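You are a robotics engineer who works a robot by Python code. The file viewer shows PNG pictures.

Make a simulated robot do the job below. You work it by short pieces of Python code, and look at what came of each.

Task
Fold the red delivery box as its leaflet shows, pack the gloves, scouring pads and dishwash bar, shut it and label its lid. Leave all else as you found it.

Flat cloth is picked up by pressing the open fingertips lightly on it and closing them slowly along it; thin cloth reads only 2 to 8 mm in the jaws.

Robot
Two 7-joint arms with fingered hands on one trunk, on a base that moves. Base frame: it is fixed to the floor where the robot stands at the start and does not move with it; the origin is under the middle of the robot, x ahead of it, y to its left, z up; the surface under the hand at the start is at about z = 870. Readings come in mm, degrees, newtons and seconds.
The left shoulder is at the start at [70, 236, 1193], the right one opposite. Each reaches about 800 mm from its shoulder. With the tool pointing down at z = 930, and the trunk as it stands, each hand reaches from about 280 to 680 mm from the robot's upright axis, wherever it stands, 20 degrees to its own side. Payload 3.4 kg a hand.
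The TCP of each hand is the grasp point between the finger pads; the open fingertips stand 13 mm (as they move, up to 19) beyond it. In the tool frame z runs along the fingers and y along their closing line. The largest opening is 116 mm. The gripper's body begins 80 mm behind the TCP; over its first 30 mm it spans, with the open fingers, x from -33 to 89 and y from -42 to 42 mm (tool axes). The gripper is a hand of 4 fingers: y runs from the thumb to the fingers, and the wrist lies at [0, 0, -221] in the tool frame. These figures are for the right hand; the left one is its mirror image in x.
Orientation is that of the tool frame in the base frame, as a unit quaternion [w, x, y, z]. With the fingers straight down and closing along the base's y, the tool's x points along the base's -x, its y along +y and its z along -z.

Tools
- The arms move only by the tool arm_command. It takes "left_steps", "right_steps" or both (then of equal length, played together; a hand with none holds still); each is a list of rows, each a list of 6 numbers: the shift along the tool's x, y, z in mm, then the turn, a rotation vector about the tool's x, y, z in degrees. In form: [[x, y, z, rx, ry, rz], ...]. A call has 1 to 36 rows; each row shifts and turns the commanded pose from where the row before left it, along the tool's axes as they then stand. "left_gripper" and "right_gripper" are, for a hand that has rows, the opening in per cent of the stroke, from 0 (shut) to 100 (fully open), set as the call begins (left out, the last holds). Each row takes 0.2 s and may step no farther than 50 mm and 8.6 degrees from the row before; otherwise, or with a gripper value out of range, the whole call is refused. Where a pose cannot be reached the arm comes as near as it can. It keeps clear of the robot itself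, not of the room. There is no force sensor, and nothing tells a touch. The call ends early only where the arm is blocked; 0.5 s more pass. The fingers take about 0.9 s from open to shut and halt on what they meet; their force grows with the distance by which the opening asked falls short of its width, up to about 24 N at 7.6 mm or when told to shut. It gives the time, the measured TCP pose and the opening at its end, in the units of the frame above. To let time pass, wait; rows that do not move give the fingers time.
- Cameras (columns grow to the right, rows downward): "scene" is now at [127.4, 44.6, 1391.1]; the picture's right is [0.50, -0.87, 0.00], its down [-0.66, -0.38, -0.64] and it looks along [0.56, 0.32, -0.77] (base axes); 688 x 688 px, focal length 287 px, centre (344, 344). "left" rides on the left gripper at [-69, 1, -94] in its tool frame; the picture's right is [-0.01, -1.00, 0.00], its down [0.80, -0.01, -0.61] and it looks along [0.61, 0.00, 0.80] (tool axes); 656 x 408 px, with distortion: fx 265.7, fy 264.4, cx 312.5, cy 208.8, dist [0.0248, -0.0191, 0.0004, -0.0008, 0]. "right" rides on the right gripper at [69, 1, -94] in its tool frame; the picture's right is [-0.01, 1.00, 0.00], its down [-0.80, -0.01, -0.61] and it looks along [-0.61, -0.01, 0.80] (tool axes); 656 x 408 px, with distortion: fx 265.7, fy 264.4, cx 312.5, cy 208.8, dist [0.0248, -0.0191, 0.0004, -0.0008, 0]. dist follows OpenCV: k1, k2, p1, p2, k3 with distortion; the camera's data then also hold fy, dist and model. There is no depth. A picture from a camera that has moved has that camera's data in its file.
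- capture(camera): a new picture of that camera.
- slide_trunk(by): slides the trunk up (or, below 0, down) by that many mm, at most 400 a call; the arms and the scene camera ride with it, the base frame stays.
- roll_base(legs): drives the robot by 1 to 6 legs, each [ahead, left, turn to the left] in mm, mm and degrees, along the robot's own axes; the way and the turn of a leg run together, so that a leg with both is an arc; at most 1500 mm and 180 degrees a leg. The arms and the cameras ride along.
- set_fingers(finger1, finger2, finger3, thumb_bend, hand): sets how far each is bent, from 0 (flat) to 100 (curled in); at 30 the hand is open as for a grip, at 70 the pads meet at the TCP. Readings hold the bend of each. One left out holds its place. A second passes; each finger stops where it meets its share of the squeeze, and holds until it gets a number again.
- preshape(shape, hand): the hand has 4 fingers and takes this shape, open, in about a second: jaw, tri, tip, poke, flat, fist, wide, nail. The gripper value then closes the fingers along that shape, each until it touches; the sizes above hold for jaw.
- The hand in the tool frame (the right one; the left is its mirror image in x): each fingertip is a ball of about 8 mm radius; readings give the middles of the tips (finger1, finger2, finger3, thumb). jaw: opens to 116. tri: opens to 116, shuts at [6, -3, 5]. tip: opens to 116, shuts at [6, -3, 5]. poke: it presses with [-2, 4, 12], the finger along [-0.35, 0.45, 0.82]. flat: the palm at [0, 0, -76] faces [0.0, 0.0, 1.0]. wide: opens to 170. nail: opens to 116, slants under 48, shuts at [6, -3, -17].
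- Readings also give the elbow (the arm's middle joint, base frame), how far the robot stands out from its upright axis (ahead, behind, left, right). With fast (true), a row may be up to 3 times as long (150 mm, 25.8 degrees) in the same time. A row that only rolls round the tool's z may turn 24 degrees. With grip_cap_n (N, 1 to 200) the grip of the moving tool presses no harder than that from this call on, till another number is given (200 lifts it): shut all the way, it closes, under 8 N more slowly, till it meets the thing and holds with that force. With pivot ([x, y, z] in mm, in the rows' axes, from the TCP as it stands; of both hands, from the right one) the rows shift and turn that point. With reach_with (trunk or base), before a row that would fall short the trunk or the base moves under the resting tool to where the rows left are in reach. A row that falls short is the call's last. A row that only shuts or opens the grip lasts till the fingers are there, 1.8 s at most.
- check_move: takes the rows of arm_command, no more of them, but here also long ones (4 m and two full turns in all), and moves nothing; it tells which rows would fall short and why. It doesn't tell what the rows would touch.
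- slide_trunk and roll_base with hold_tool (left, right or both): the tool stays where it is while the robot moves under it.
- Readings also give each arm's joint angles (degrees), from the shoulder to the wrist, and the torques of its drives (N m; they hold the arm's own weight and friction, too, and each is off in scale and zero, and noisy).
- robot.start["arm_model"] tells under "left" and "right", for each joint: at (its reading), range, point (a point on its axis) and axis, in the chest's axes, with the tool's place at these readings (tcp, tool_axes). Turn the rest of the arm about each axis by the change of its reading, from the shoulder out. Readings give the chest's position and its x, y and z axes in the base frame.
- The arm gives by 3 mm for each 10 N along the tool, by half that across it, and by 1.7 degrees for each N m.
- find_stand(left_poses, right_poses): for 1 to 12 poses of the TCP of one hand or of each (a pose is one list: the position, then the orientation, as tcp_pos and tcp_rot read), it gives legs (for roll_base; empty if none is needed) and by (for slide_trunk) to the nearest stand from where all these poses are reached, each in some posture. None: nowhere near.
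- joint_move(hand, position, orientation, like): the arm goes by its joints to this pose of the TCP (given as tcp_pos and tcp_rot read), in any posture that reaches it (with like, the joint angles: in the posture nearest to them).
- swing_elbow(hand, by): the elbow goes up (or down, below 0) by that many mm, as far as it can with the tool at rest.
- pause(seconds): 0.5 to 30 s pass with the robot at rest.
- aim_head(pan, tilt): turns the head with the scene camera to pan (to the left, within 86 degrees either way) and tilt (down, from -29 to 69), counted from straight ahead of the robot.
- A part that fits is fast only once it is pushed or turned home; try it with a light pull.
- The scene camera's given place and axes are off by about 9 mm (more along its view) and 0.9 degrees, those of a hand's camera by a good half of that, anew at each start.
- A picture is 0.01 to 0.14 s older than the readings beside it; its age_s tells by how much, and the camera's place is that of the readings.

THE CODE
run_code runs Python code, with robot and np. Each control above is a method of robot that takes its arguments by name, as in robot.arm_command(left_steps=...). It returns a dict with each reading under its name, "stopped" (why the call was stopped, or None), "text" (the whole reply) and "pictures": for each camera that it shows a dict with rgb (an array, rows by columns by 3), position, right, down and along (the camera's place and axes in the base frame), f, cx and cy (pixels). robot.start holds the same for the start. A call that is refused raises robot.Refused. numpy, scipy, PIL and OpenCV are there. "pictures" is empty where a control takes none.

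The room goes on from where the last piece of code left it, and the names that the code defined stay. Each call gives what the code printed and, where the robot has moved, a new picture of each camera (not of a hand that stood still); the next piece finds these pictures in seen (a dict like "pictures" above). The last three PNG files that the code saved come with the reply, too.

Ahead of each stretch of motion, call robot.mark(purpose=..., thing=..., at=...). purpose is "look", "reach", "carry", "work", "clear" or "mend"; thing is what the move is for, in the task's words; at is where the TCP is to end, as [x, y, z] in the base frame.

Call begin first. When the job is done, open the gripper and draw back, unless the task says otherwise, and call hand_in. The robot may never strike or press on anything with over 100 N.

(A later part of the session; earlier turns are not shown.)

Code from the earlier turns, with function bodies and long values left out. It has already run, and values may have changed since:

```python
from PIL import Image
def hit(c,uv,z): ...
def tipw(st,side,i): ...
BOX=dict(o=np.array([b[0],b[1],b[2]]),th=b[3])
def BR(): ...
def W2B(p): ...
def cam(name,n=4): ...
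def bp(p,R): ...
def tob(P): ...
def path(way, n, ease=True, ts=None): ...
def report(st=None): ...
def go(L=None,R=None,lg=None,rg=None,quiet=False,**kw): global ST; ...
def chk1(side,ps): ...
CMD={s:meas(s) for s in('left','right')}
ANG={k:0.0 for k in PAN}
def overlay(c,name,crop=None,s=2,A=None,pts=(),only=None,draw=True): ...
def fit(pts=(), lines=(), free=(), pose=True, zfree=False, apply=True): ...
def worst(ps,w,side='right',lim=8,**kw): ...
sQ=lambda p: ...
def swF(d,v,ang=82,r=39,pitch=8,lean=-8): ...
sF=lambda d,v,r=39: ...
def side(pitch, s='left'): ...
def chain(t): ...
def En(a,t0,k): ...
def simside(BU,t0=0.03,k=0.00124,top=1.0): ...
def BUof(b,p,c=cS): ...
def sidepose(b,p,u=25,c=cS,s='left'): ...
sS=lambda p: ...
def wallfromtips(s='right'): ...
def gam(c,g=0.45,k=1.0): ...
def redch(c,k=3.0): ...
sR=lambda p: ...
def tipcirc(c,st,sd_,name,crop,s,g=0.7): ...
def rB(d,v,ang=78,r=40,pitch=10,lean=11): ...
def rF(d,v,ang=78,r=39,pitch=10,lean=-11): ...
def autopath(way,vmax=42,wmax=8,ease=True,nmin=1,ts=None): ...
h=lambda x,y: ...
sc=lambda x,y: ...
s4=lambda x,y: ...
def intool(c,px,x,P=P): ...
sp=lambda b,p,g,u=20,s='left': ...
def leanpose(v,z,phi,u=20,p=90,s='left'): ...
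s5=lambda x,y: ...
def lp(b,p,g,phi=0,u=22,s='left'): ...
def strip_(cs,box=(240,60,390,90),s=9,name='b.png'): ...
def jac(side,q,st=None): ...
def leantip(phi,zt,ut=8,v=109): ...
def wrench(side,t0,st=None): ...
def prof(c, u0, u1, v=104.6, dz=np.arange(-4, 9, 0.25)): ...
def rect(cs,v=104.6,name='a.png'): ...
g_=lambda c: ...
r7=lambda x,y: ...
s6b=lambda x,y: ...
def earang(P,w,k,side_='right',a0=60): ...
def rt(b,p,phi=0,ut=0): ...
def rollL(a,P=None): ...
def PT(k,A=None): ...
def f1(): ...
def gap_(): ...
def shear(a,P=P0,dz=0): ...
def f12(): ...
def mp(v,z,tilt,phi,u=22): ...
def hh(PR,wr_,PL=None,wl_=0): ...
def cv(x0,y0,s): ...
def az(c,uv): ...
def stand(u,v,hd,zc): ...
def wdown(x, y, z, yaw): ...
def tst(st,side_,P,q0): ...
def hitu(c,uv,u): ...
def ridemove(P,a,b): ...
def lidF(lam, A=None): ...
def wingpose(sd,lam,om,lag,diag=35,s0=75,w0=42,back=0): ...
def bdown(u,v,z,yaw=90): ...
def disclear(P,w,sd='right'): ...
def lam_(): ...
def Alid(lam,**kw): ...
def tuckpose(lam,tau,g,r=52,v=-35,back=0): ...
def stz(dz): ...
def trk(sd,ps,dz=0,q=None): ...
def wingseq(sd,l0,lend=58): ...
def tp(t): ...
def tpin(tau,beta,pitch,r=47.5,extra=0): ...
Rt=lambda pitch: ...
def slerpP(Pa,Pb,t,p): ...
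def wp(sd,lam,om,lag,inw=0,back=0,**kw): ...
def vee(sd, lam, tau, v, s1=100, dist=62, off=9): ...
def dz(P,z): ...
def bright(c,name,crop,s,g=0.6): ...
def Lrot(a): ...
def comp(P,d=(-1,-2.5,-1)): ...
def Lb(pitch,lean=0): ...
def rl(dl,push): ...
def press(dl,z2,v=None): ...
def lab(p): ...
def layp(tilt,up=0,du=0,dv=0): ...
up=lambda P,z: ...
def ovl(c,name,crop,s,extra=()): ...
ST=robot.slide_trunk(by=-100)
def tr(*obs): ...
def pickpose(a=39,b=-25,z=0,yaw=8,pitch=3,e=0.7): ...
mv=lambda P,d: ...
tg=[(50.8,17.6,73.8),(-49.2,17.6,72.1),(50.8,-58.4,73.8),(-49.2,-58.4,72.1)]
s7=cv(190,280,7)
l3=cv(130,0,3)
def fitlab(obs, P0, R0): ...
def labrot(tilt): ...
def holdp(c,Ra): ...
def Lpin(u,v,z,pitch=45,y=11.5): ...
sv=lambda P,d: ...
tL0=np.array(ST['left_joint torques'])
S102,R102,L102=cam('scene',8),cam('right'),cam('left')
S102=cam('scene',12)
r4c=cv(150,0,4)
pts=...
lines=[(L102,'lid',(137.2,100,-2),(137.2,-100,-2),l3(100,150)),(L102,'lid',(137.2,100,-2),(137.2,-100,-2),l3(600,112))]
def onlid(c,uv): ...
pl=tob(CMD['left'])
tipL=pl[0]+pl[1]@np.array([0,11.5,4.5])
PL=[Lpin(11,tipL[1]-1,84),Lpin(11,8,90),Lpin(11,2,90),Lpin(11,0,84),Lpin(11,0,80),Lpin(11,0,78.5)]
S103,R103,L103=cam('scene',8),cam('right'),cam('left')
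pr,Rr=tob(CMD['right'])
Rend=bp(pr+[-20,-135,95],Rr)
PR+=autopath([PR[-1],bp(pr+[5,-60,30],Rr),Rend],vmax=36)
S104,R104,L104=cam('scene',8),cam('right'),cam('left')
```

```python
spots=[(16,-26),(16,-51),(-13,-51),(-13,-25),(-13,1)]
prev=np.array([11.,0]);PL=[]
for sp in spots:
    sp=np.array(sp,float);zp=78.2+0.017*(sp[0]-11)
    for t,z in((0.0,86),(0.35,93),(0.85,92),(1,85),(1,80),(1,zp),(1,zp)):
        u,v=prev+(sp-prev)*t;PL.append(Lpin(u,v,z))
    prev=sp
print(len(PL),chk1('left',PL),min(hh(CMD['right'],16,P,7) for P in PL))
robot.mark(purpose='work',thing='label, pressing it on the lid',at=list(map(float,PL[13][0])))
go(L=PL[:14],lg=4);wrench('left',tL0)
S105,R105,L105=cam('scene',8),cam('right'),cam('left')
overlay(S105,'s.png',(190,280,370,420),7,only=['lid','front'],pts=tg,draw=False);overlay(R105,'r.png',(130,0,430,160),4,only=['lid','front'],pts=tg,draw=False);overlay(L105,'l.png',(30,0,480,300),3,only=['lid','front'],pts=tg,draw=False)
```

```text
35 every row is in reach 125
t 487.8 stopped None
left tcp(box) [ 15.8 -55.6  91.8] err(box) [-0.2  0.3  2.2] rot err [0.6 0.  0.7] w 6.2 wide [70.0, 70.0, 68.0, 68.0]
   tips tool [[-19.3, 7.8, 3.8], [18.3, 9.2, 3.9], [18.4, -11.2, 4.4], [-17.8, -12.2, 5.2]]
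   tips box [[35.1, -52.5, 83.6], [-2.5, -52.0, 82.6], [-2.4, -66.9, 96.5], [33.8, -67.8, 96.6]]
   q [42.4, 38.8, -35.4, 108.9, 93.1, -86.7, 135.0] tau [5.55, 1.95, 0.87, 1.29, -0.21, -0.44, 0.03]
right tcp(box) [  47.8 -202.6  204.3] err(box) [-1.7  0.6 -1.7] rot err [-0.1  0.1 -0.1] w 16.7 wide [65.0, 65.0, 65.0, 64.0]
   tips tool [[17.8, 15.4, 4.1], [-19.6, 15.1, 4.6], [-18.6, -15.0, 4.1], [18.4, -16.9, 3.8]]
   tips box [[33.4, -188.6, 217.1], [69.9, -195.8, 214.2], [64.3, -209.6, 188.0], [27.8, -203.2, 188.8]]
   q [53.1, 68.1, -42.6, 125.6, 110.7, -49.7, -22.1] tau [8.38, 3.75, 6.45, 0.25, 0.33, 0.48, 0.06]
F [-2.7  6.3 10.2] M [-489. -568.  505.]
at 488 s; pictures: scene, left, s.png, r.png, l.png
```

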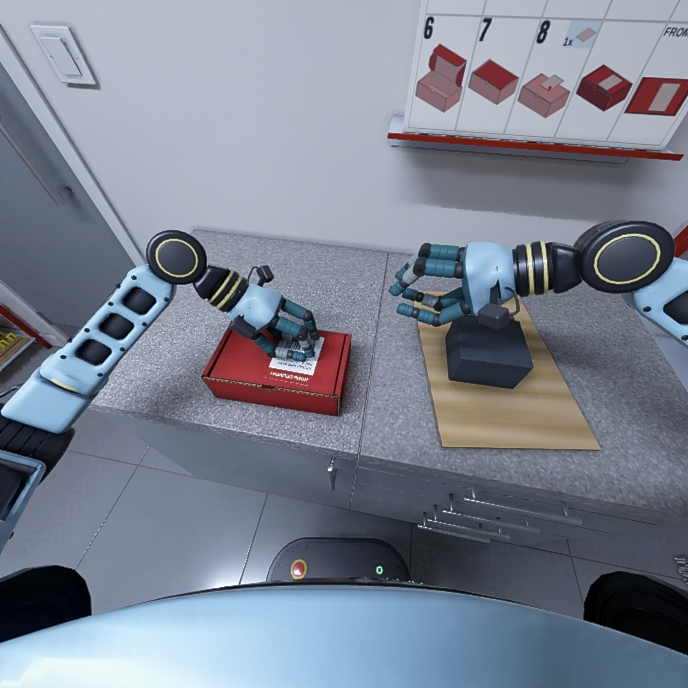

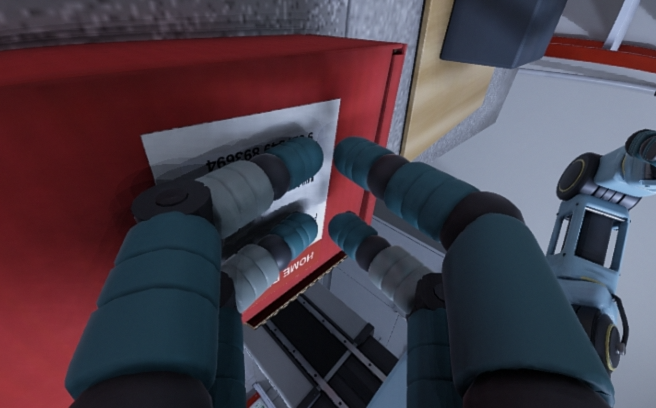

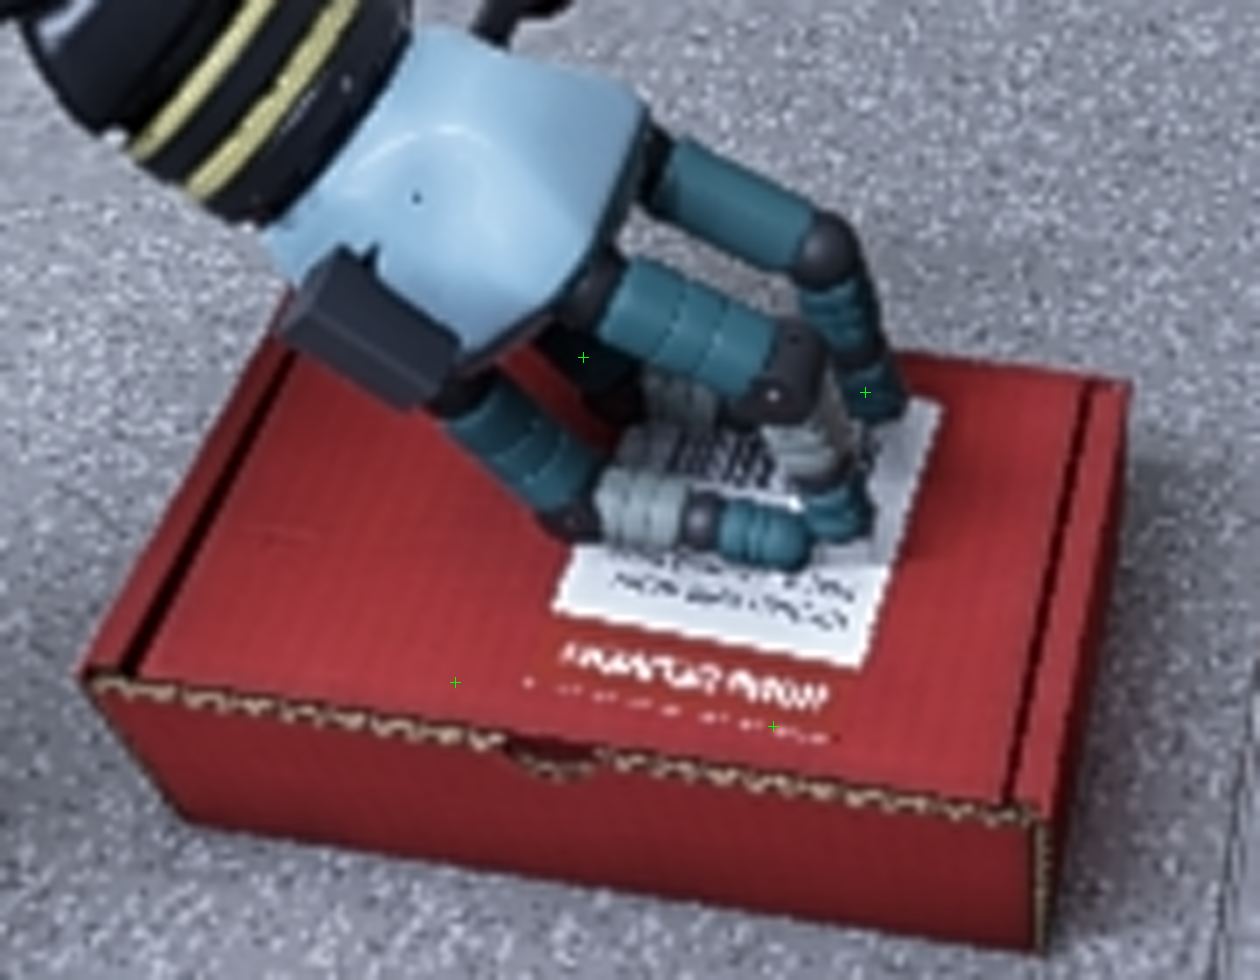

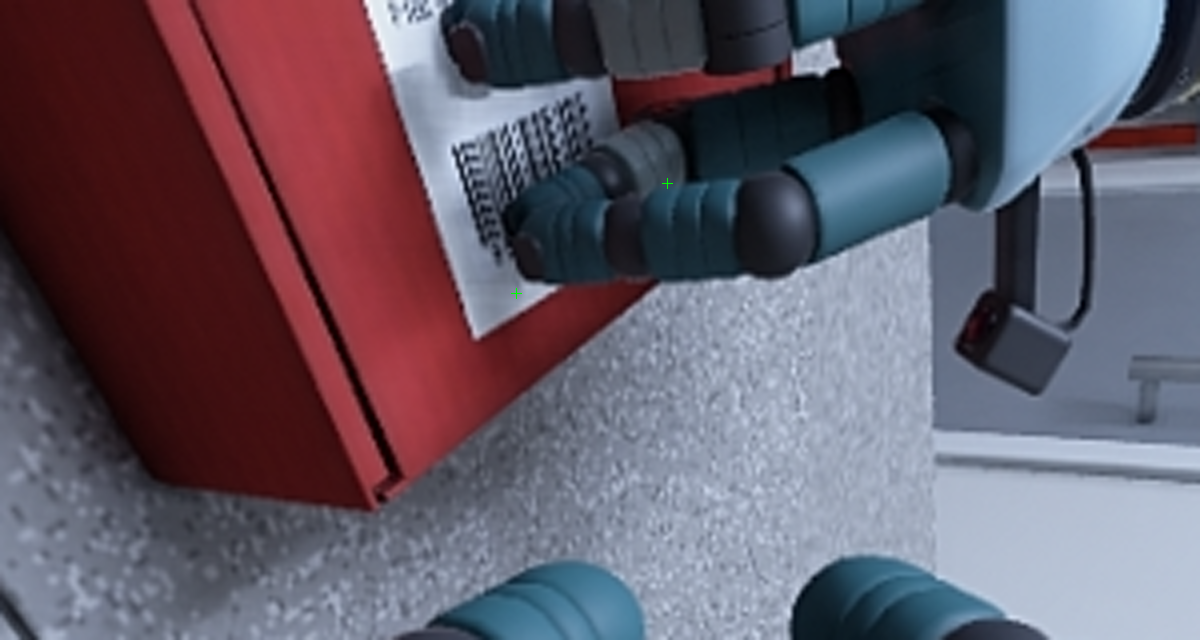

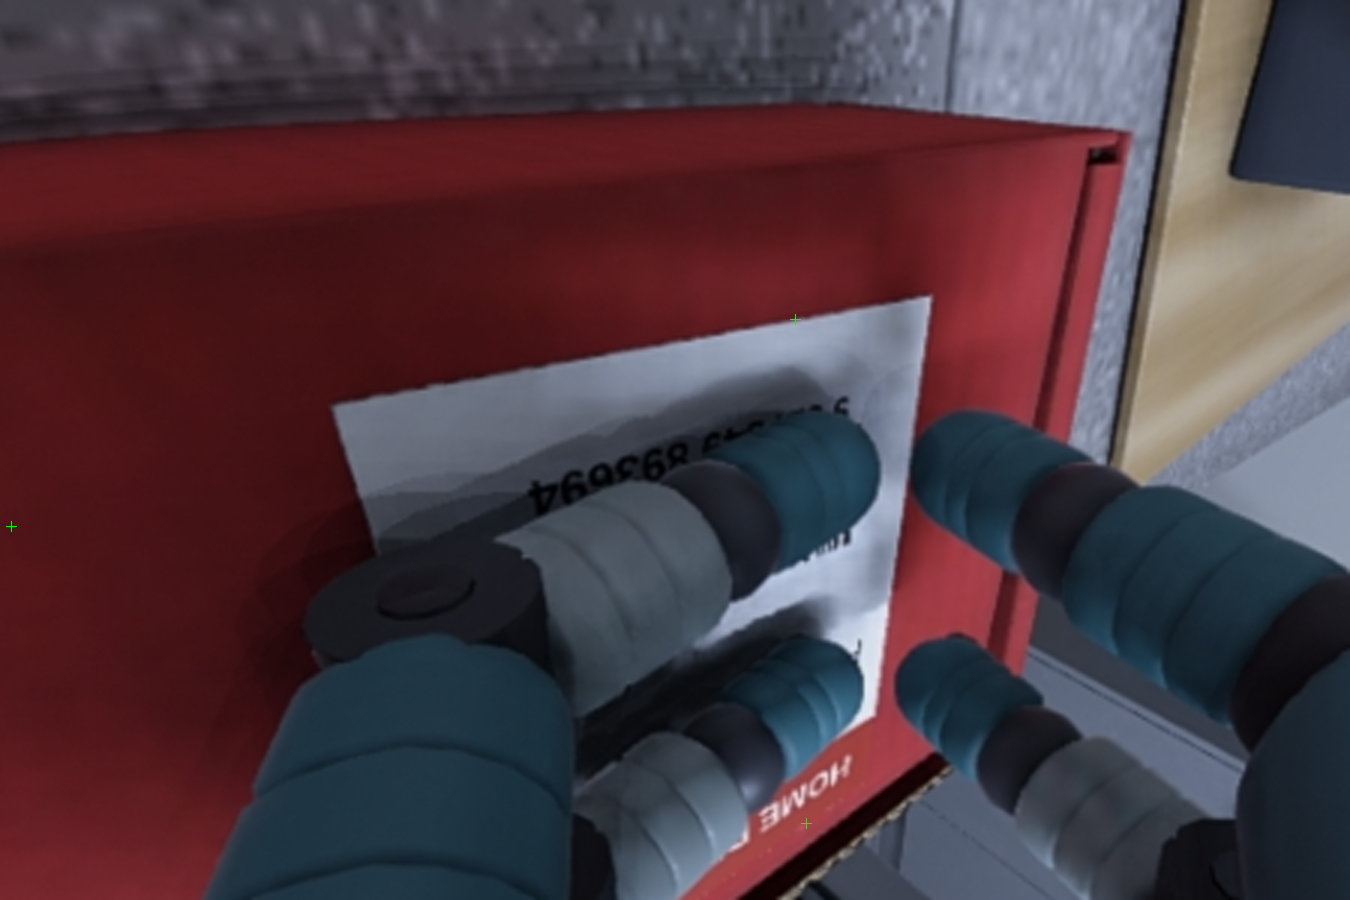

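```python
l3b=cv(30,0,3)
BOX['o']=BOX['o']+BR()@np.array([0,-13,0])
pts=[(S105,'lid',(262,102.5,-2),s7(133,681)),(S105,'lid',(262,-102.5,-2),s7(1003,803)),(S105,'bottom',(-65.5,-114,-2),s7(1048,950)),(S105,'bottom',(-65.5,114,-2),s7(186,822)),(S105,'front',(-137.2,110,-1),s7(92,683)),(S105,'front',(-137.2,-110,-1),s7(1040,818)),(S105,'outR',(65.3,-187,-2),s7(1133,381)),(S105,'lid',(137.2,-102.5,-2),s7(1082,377))]
fit(pts,[],free=[])
def onlid(c,uv,z0=73.2):
    P=W2B(hit(c,uv,870.2+z0));return W2B(hit(c,uv,870.2+z0+P[0]*0.017)).round(1)
print('scene: nl',onlid(S105,s7(520,683)),'nr',onlid(S105,s7(835,742)),'band l',onlid(S105,s7(552,609)),'band r',onlid(S105,s7(862,668)),'fr',onlid(S105,s7(944,404)))
print('left cam: fl',onlid(L105,l3b(333,407)),'fr',onlid(L105,l3b(931,296)),'lid corner',onlid(L105,l3b(1087,140)))
print([W2B(tipw(ST,'left',i)).round(1) for i in range(2)])
```

```text
shift(box) [2.3 2.  0. ] turn -0.23 {}
 res [ 0.6 -0.8 -0.7 -0.8  0.   1.3  0.6  1.4  0.5  0.6 -1.8  0.3 -0.  -0.6  0.1 -0.5]
{'o': array([518.9, 233.8, 870.2]), 'th': np.float64(-8.502103703359735)}
scene: nl [-49.4  13.5  72.3] nr [-53.1 -62.7  72.3] band l [-28.5  12.4  72.7] band r [-32.9 -64.5  72.6] fr [ 48.  -68.2  74. ]
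left cam: fl [51.4  6.  74.1] fr [ 47.1 -73.4  74. ] lid corner [  64.6 -108.7   74.3]
[array([ 33. , -41.4,  83.6]), array([ -4.6, -41.1,  82.6])]
at 488 s; pictures: none, as the robot has not moved
```

```python
c=cam('scene',3)
bright(c,'a.png',(190,280,370,420),6,0.7)
cl=cam('left',1); Image.fromarray(np.array(cl['rgb'],np.uint8)).resize((1312,816)).save('b.png')
cr=cam('right',1); Image.fromarray(np.array(cr['rgb'],np.uint8)).resize((1312,816)).save('c.png')
report()
print(tob(CMD['left']))
print(tob(Lpin(14,-40,78.3)))
```

```text
t 487.8 stopped None
left tcp(box) [ 13.7 -44.6  91.8] err(box) [-0.2  0.3  2.2] rot err [0.6 0.  0.7] w 6.2 wide [70.0, 70.0, 68.0, 68.0]
   tips tool [[-19.3, 7.8, 3.8], [18.3, 9.2, 3.9], [18.4, -11.2, 4.4], [-17.8, -12.2, 5.2]]
   tips box [[33.0, -41.4, 83.6], [-4.6, -41.1, 82.6], [-4.5, -56.0, 96.5], [31.7, -56.7, 96.6]]
   q [42.4, 38.8, -35.4, 108.9, 93.1, -86.7, 135.0] tau [5.55, 1.95, 0.87, 1.29, -0.21, -0.44, 0.03]
right tcp(box) [  46.3 -191.5  204.3] err(box) [-1.7  0.5 -1.7] rot err [-0.1  0.1 -0.1] w 16.7 wide [65.0, 65.0, 65.0, 64.0]
   tips tool [[17.8, 15.4, 4.1], [-19.6, 15.1, 4.6], [-18.6, -15.0, 4.1], [18.4, -16.9, 3.8]]
   tips box [[31.8, -177.5, 217.1], [68.4, -184.6, 214.2], [62.9, -198.4, 188.0], [26.3, -192.1, 188.8]]
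   q [53.1, 68.1, -42.6, 125.6, 110.7, -49.7, -22.1] tau [8.38, 3.75, 6.45, 0.25, 0.33, 0.48, 0.06]
(array([ 13.9, -44.9,  89.6]), array([[-1. , -0. ,  0. ],
       [-0. ,  0.7, -0.7],
       [-0. , -0.7, -0.7]]))
(array([ 14. , -44.9,  89.6]), array([[-1. , -0. ,  0. ],
       [-0. ,  0.7, -0.7],
       [-0. , -0.7, -0.7]]))
at 488 s; pictures: a.png, b.png, c.png
```

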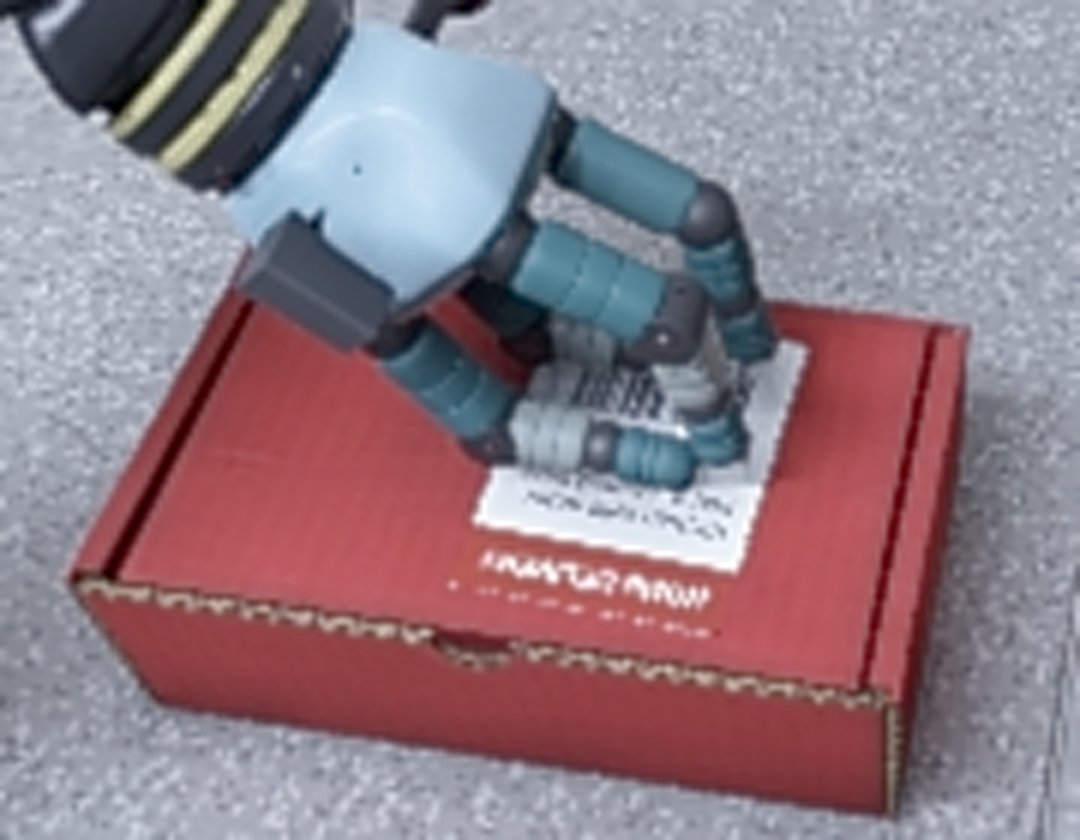

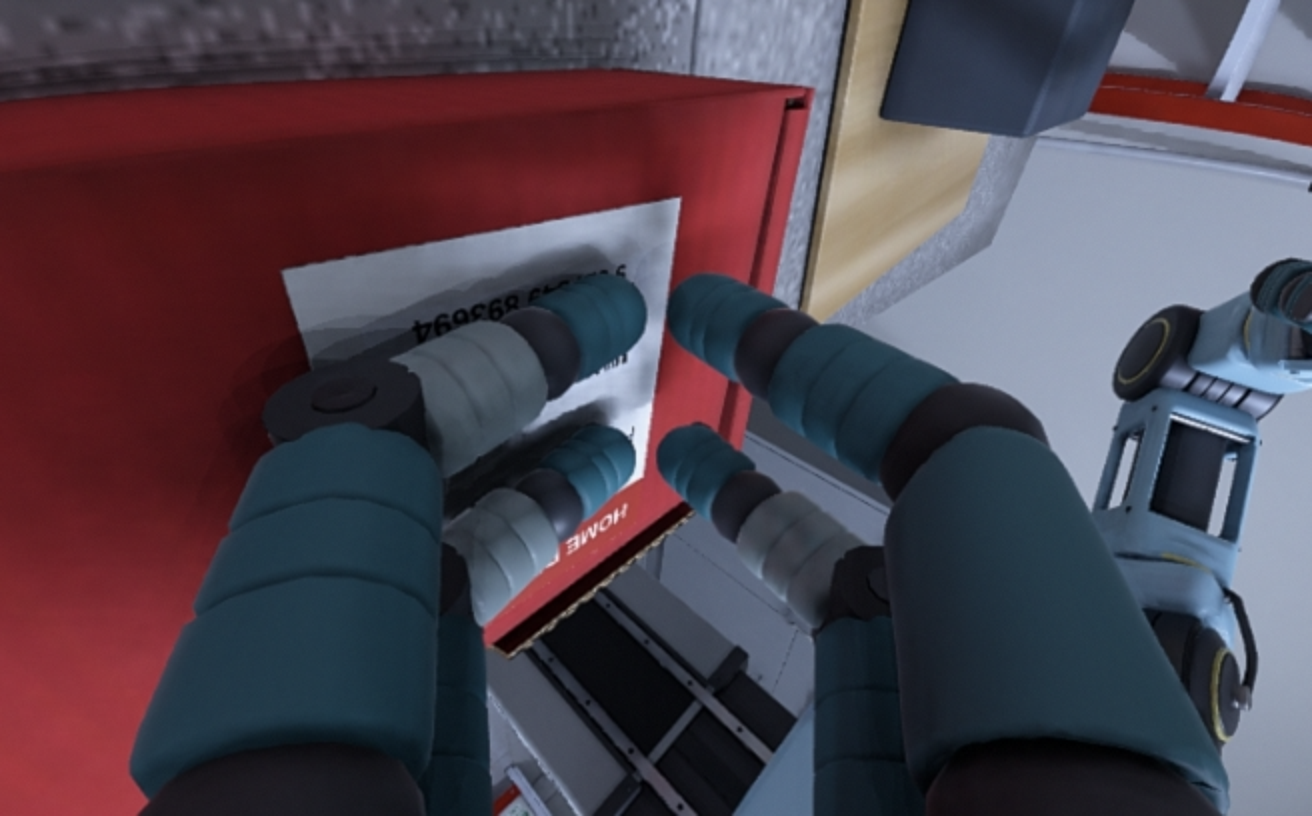

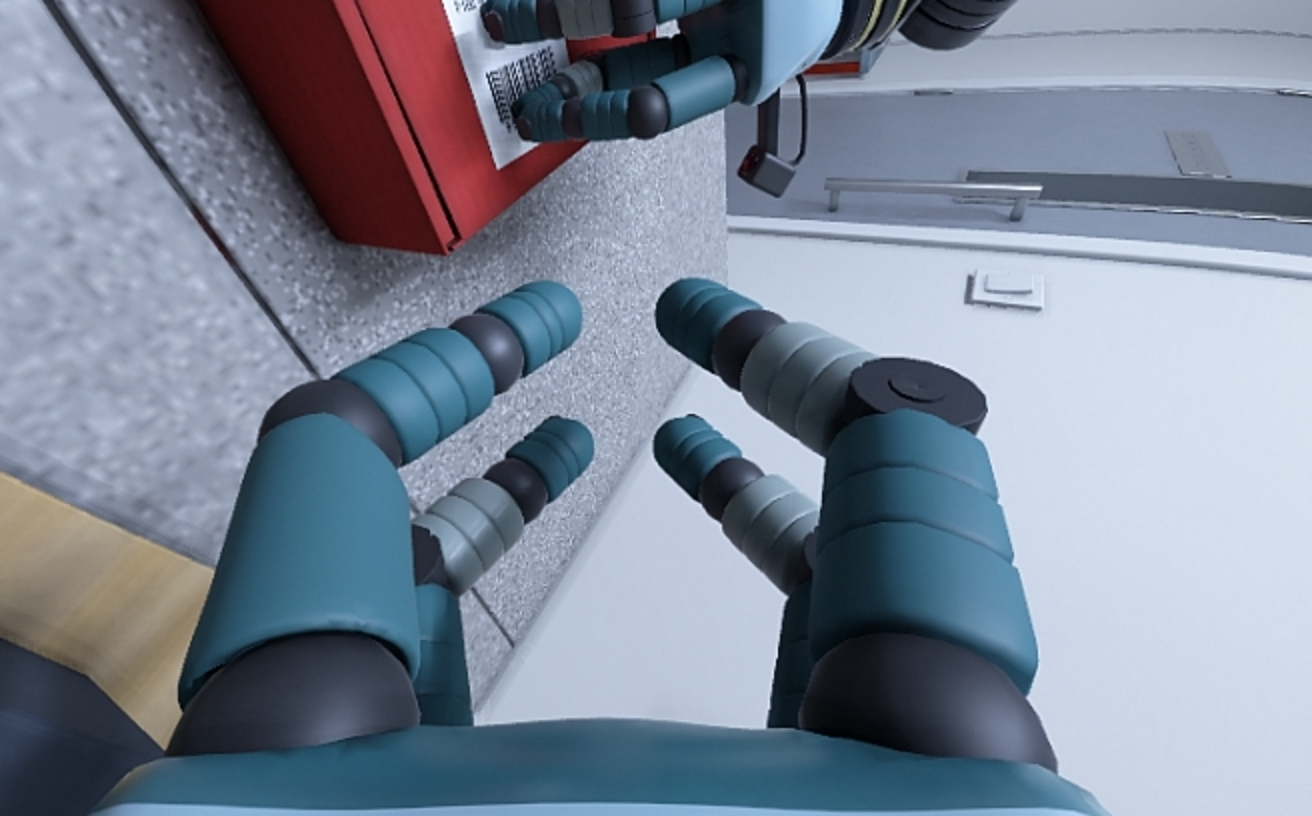

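```python
def hop(u0,v0,u1,v1,zp=78.3,zt=93):
    ps=[Lpin(u0,v0,85),Lpin(u0,v0,zt)]
    d=np.hypot(u1-u0,v1-v0)
    ps+=[Lpin(u0+(u1-u0)*.25,v0+(v1-v0)*.25,zt+3),Lpin(u0+(u1-u0)*.8,v0+(v1-v0)*.8,zt+2),Lpin(u1,v1,89),Lpin(u1,v1,83),Lpin(u1,v1,zp)]
    return ps
seq=[(14,-40),(15,-55),(-14,-53),(-14,-26),(-14,0)]
allp=[]
for a,b in zip(seq[:-1],seq[1:]): allp+=hop(*a,*b)
print(len(allp),chk1('left',allp))
ps=hop(*seq[0],*seq[1])
robot.mark(purpose='work',thing='label',at=[float(x) for x in ps[-1][0]])
go(L=ps)
wrench('left',tL0)
c=cam('scene',3)
overlay(c,'a.png',(190,280,370,420),6,ANG,only=['lid','front'])
```

```text
28 every row is in reach
t 489.9 stopped None
left tcp(box) [ 14.8 -60.5  88.8] err(box) [-0.2 -0.6 -0.8] rot err [ 0.7 -0.2  0.5] w 6.9 wide [71.0, 70.0, 68.0, 68.0]
   tips tool [[-19.0, 6.6, 2.8], [17.7, 7.5, 2.9], [18.4, -11.2, 4.4], [-17.8, -12.2, 5.2]]
   tips box [[33.8, -57.6, 82.2], [-2.9, -57.3, 81.4], [-3.5, -71.8, 93.4], [32.7, -72.7, 93.6]]
   q [43.4, 36.6, -37.1, 108.8, 91.5, -86.2, 136.2] tau [6.7, 1.79, 1.8, 1.38, -0.06, -0.12, 0.0]
right tcp(box) [  46.1 -191.5  204. ] err(box) [-1.9  0.5 -2. ] rot err [-0.1  0.1 -0.1] w 16.7 wide [65.0, 65.0, 65.0, 64.0]
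   tips tool [[17.8, 15.4, 4.1], [-19.6, 15.1, 4.6], [-18.6, -15.0, 4.1], [18.4, -16.9, 3.8]]
   tips box [[31.6, -177.5, 216.8], [68.2, -184.6, 213.9], [62.7, -198.4, 187.7], [26.1, -192.2, 188.5]]
   q [53.1, 68.2, -42.6, 125.7, 110.7, -49.7, -22.1] tau [7.87, 4.33, 6.5, 0.46, 0.32, 0.54, 0.1]
F [-3.8  6.3  7.5] M [-577. -623.  598.]
at 490 s; pictures: scene, left, a.png
```

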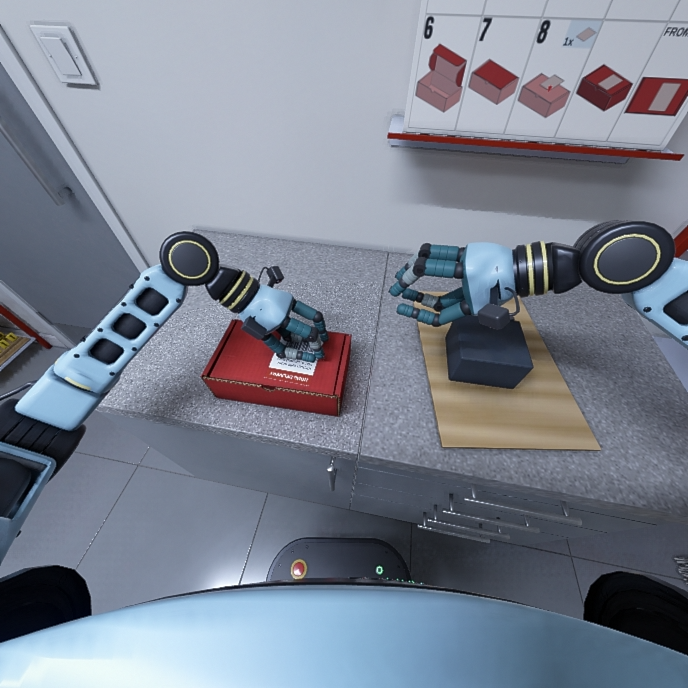

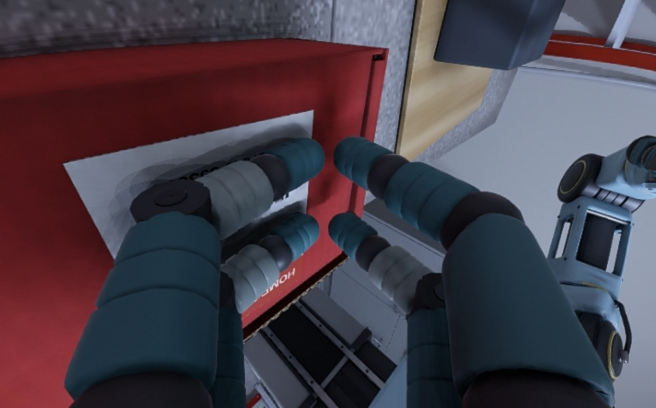

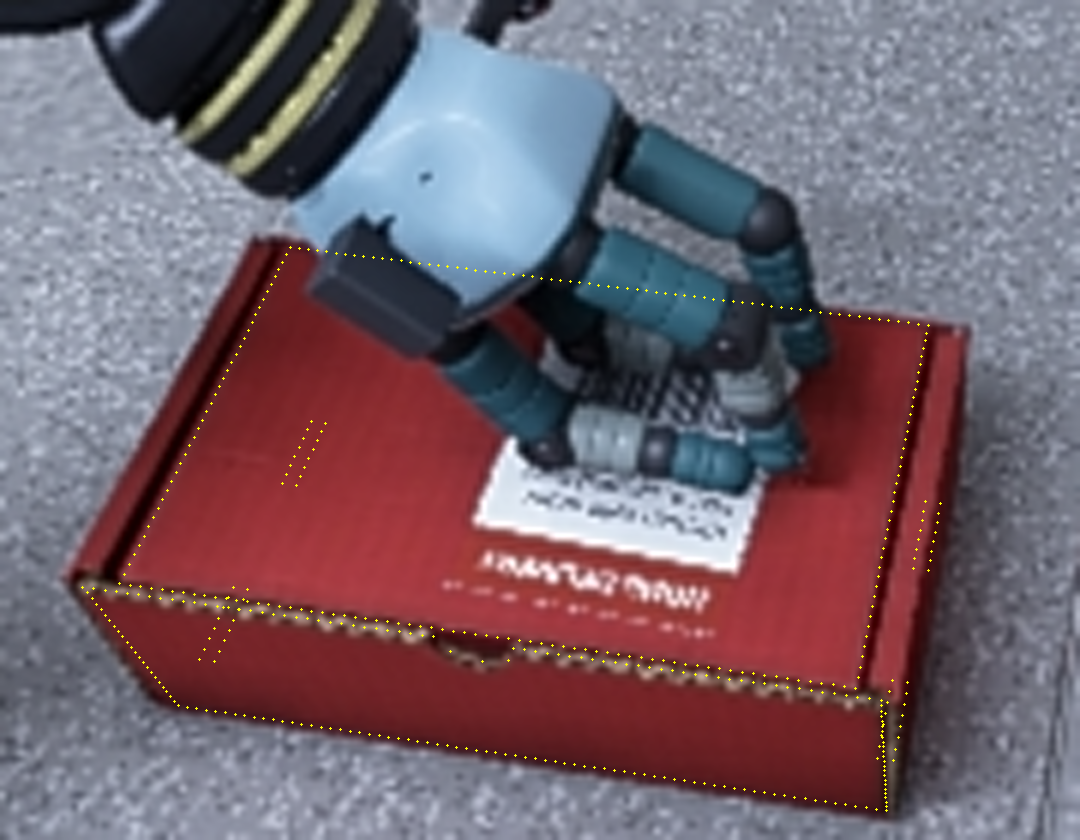

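```python
for a,b in zip(seq[1:-1],seq[2:]):
    ps=hop(*a,*b,zp=77.8)
    robot.mark(purpose='work',thing='label',at=[float(x) for x in ps[-1][0]])
    go(L=ps,quiet=True)
    print(ST['stopped'],[np.round(W2B(tipw(ST,'left',i)),1).tolist() for i in range(2)]);wrench('left',tL0)
    if ST['stopped']: break
c=cam('scene',3)
overlay(c,'a.png',(190,280,370,420),6,ANG,only=['lid','front'])
```

```text
None [[4.6, -58.0, 82.6], [-32.1, -57.7, 82.0]]
F [1.3 2.9 7.5] M [  3.  11. -39.]
None [[4.5, -28.3, 82.0], [-32.2, -28.1, 81.2]]
F [ 0.7  1.4 10.6] M [ 801.  206. -110.]
None [[5.0, -2.5, 83.2], [-33.1, -2.1, 80.5]]
F [ 5.6 -0.1 10.1] M [ 921.  876. -802.]
at 496 s; pictures: scene, left, a.png
```

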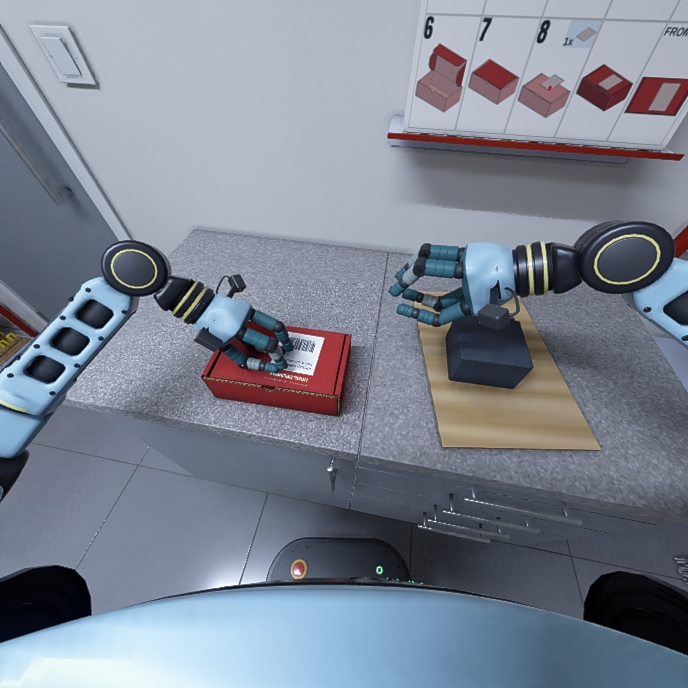

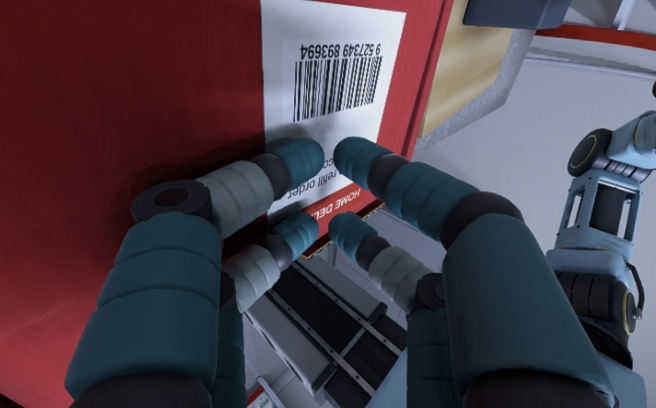

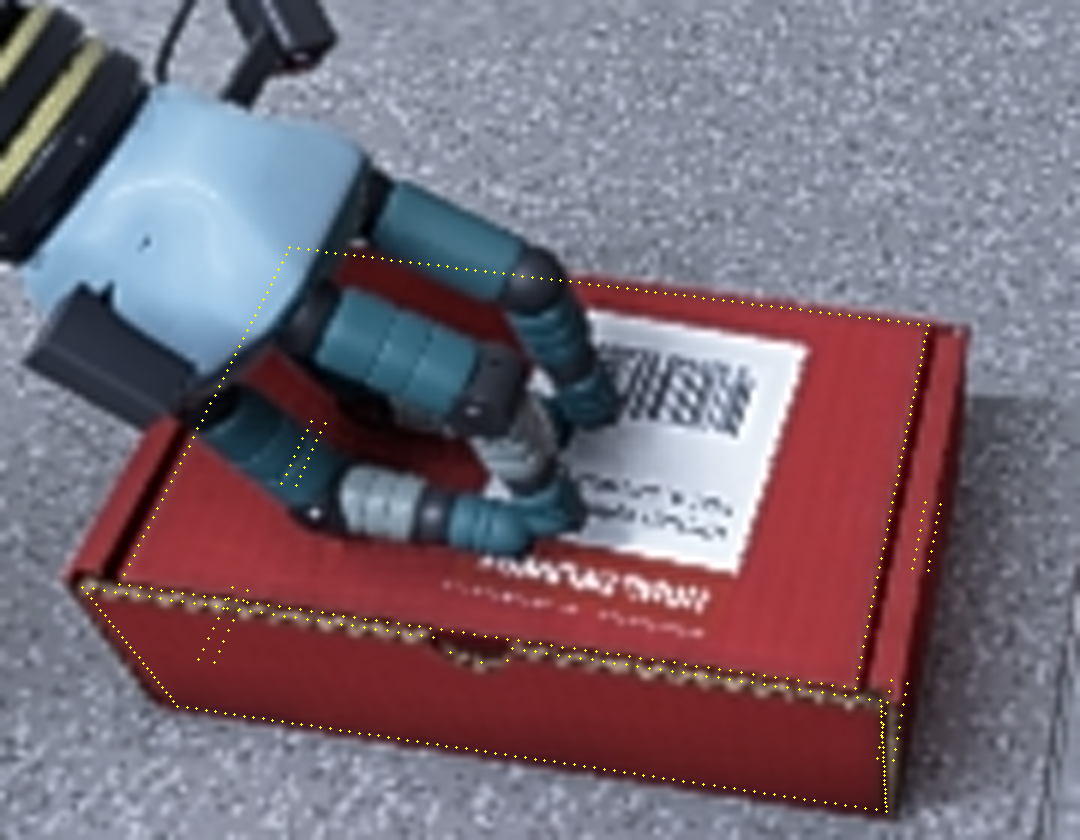

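```python
L0=CMD['left'];R0=CMD['right']
La=[Lpin(-14,0,85),Lpin(-14,0,95),Lpin(-14,2,115),Lpin(-16,10,145),Lpin(-20,25,175)]
Lend=Lpin(-50,110,250)
Lb2=autopath([La[-1],Lend],vmax=35,nmin=5)
Rend=(R0[0]+np.array([-50,-90,70]),R0[1])
Rb2=path([R0,Rend],len(Lb2))
print(len(Lb2),chk1('left',La+Lb2));print(chk1('right',Rb2))
print(Lend[0],Rend[0])
```

```text
5 every row is in reach
every row is in reach
[ 485.   345.  1131.5] [ 488.   -53.3 1146.2]
at 496 s; pictures: scene
```

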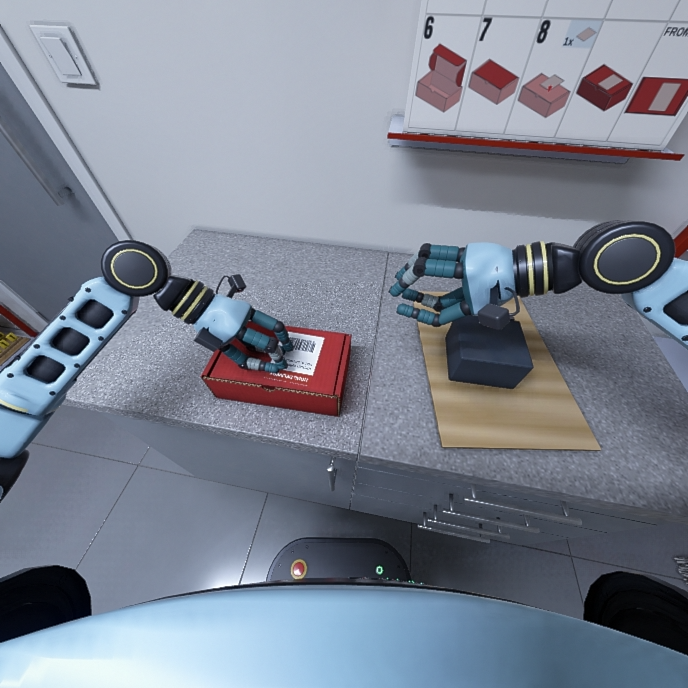

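```python
robot.mark(purpose='clear',thing='label',at=[float(x) for x in Lend[0]])
go(L=La,quiet=True)
print(ST['stopped'])
c=cam('scene',4)
bright(c,'a.png',(190,280,370,420),6,0.7)
cl=cam('left',2); bright(cl,'b.png',(0,0,656,408),2,0.7)
cr=cam('right',2); bright(cr,'c.png',(60,0,360,160),4,0.7)
```

```text
None
at 498 s; pictures: scene, left, a.png, b.png, c.png
```

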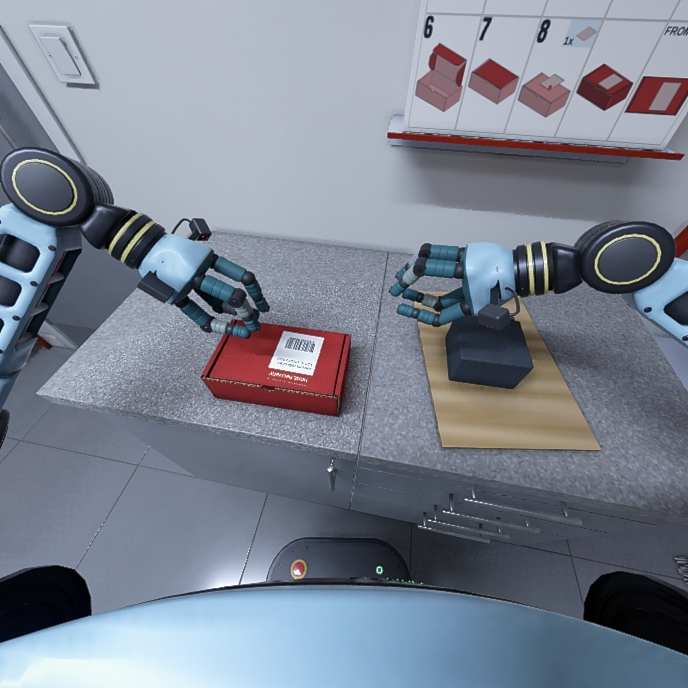

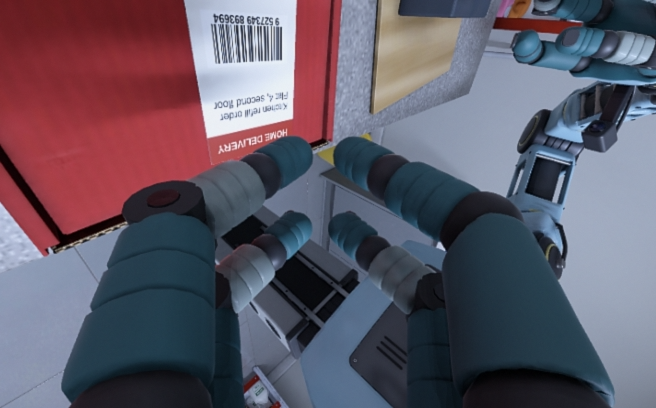

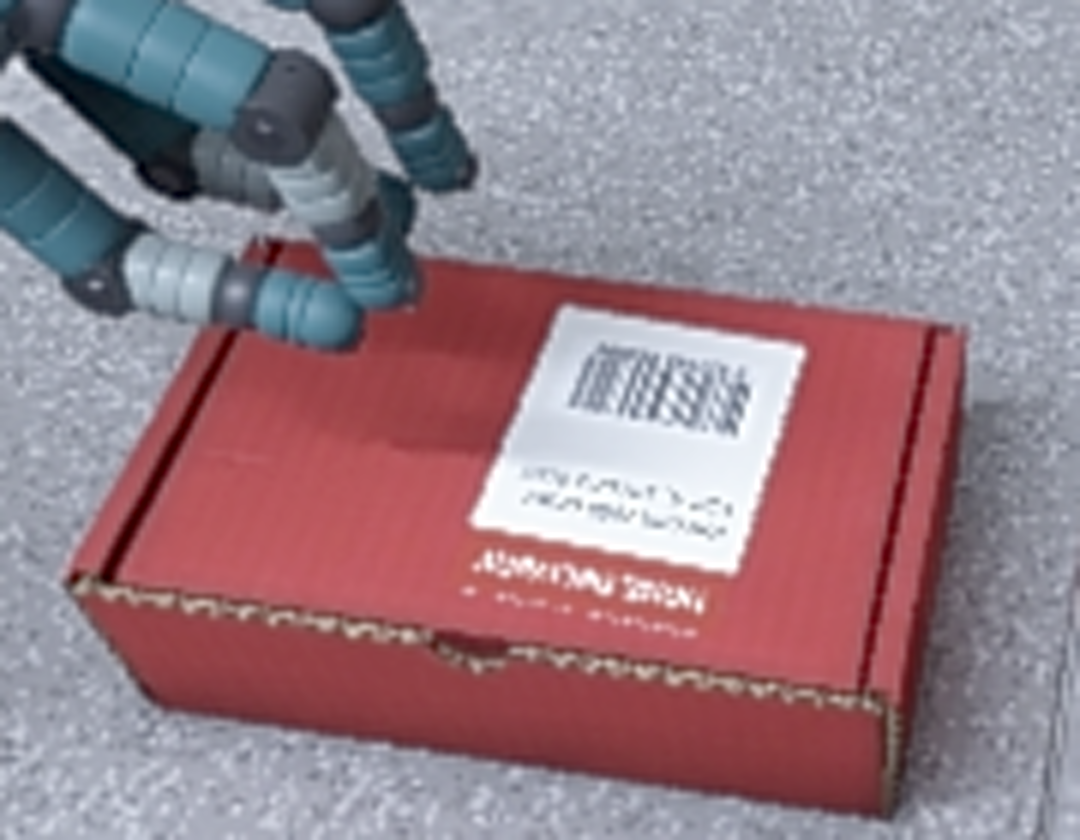

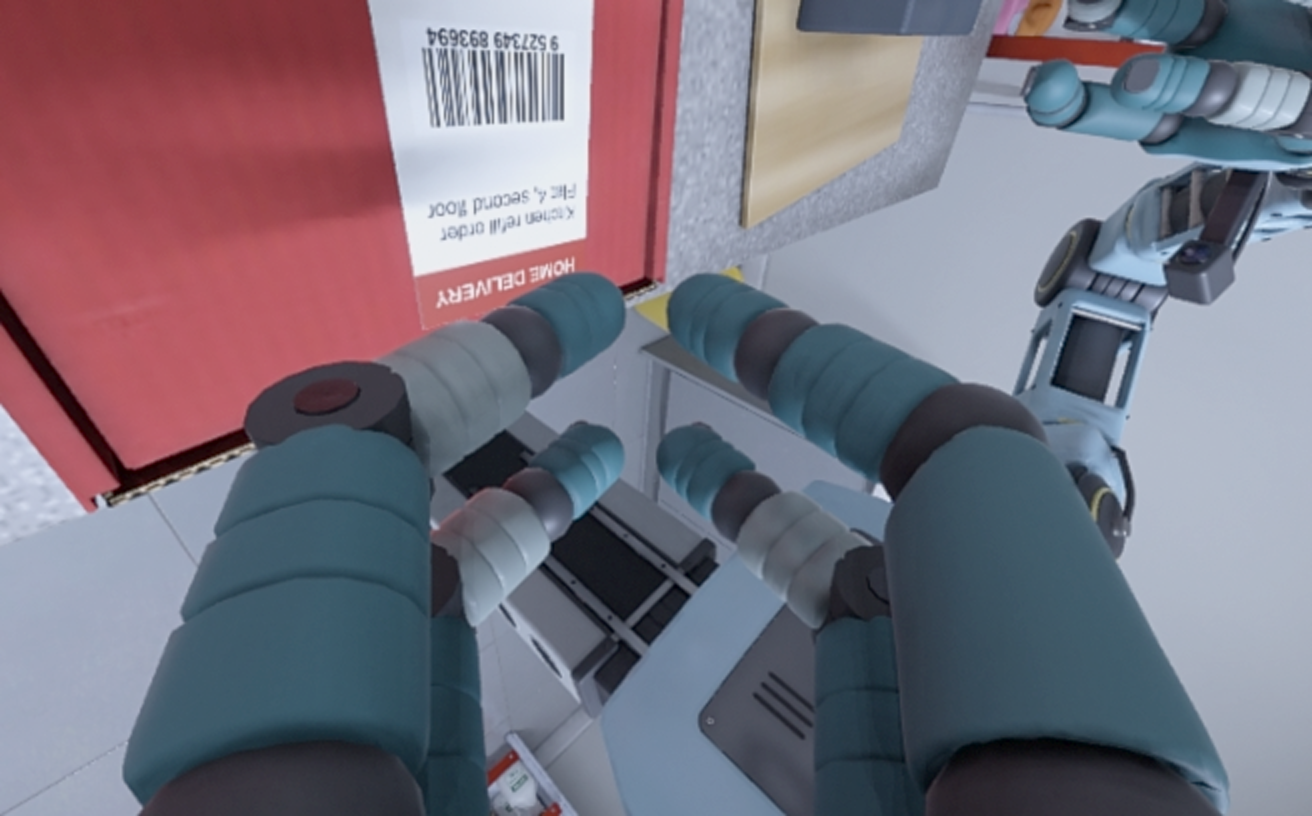

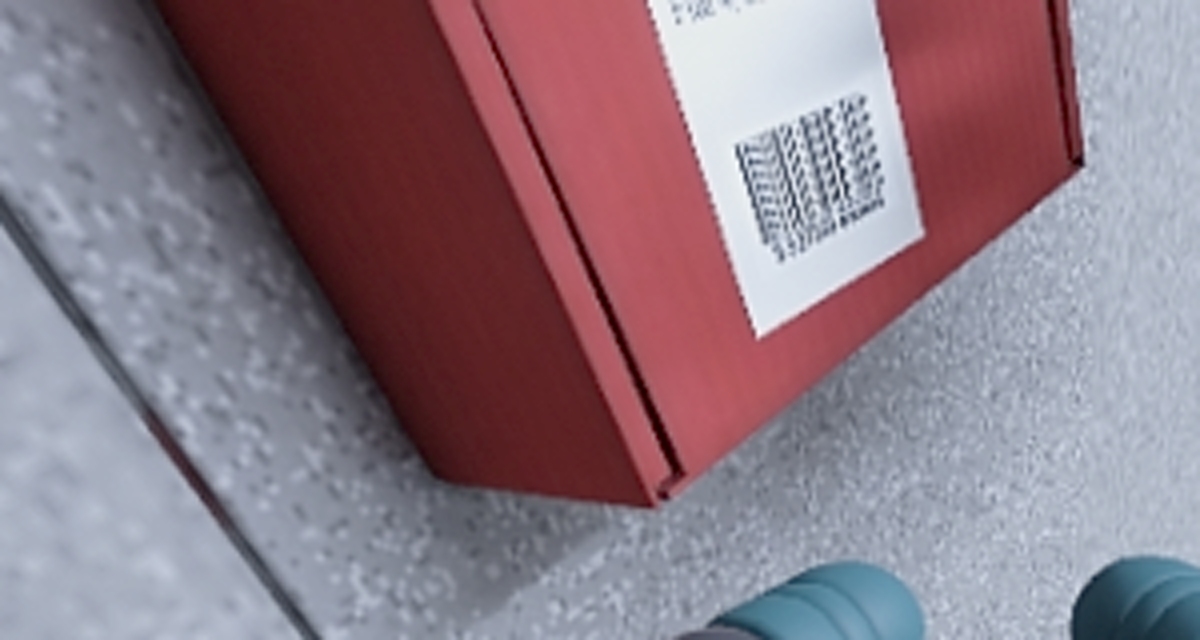

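```python
robot.mark(purpose='clear',thing='delivery box',at=[float(x) for x in Lend[0]])
go(L=Lb2,R=Rb2,lg=100,rg=100)
c=cam('scene',6)
bright(c,'a.png',(190,280,370,420),6,0.7)
overlay(c,'b.png',(190,280,370,420),6,ANG,only=['lid','front'])
Image.fromarray(np.array(robot.start['pictures']['scene']['rgb'],np.uint8)).save('c.png')
```

```text
t 499.9 stopped None
left tcp(box) [-50.5  99.3 257.9] err(box) [-0.5 -5.8 -3.4] rot err [0.1 0.4 0.5] w 169.3 wide [0.0, 0.0, 0.0, 0.0]
   tips tool [[-19.8, 94.8, -12.8], [19.0, 94.4, -13.4], [19.2, -93.9, -12.3], [-18.6, -95.3, -13.7]]
   tips box [[-31.9, 175.6, 199.9], [-70.6, 175.4, 200.8], [-68.7, 41.3, 333.1], [-30.9, 41.7, 334.8]]
   q [57.3, 62.0, -21.4, 106.3, 125.6, -103.8, 135.6] tau [7.97, 3.74, 4.93, 0.47, 0.46, 0.45, -0.03]
right tcp(box) [   9.5 -288.1  273.8] err(box) [-2.4  0.3 -2.2] rot err [-0.1  0.1 -0.2] w 167.3 wide [0.0, 0.0, 0.0, 3.0]
   tips tool [[19.2, 91.8, -11.4], [-19.0, 92.8, -12.2], [-19.3, -93.0, -12.7], [17.6, -92.8, -12.8]]
   tips box [[2.9, -253.0, 361.3], [40.3, -260.9, 360.0], [12.5, -344.7, 196.5], [-23.6, -337.3, 199.2]]
   q [50.2, 95.4, -29.9, 126.9, 145.7, -55.1, -41.1] tau [5.45, 5.85, 6.03, -1.3, 0.58, 0.36, 0.07]
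at 500 s; pictures: scene, right, left, a.png, b.png, c.png
```

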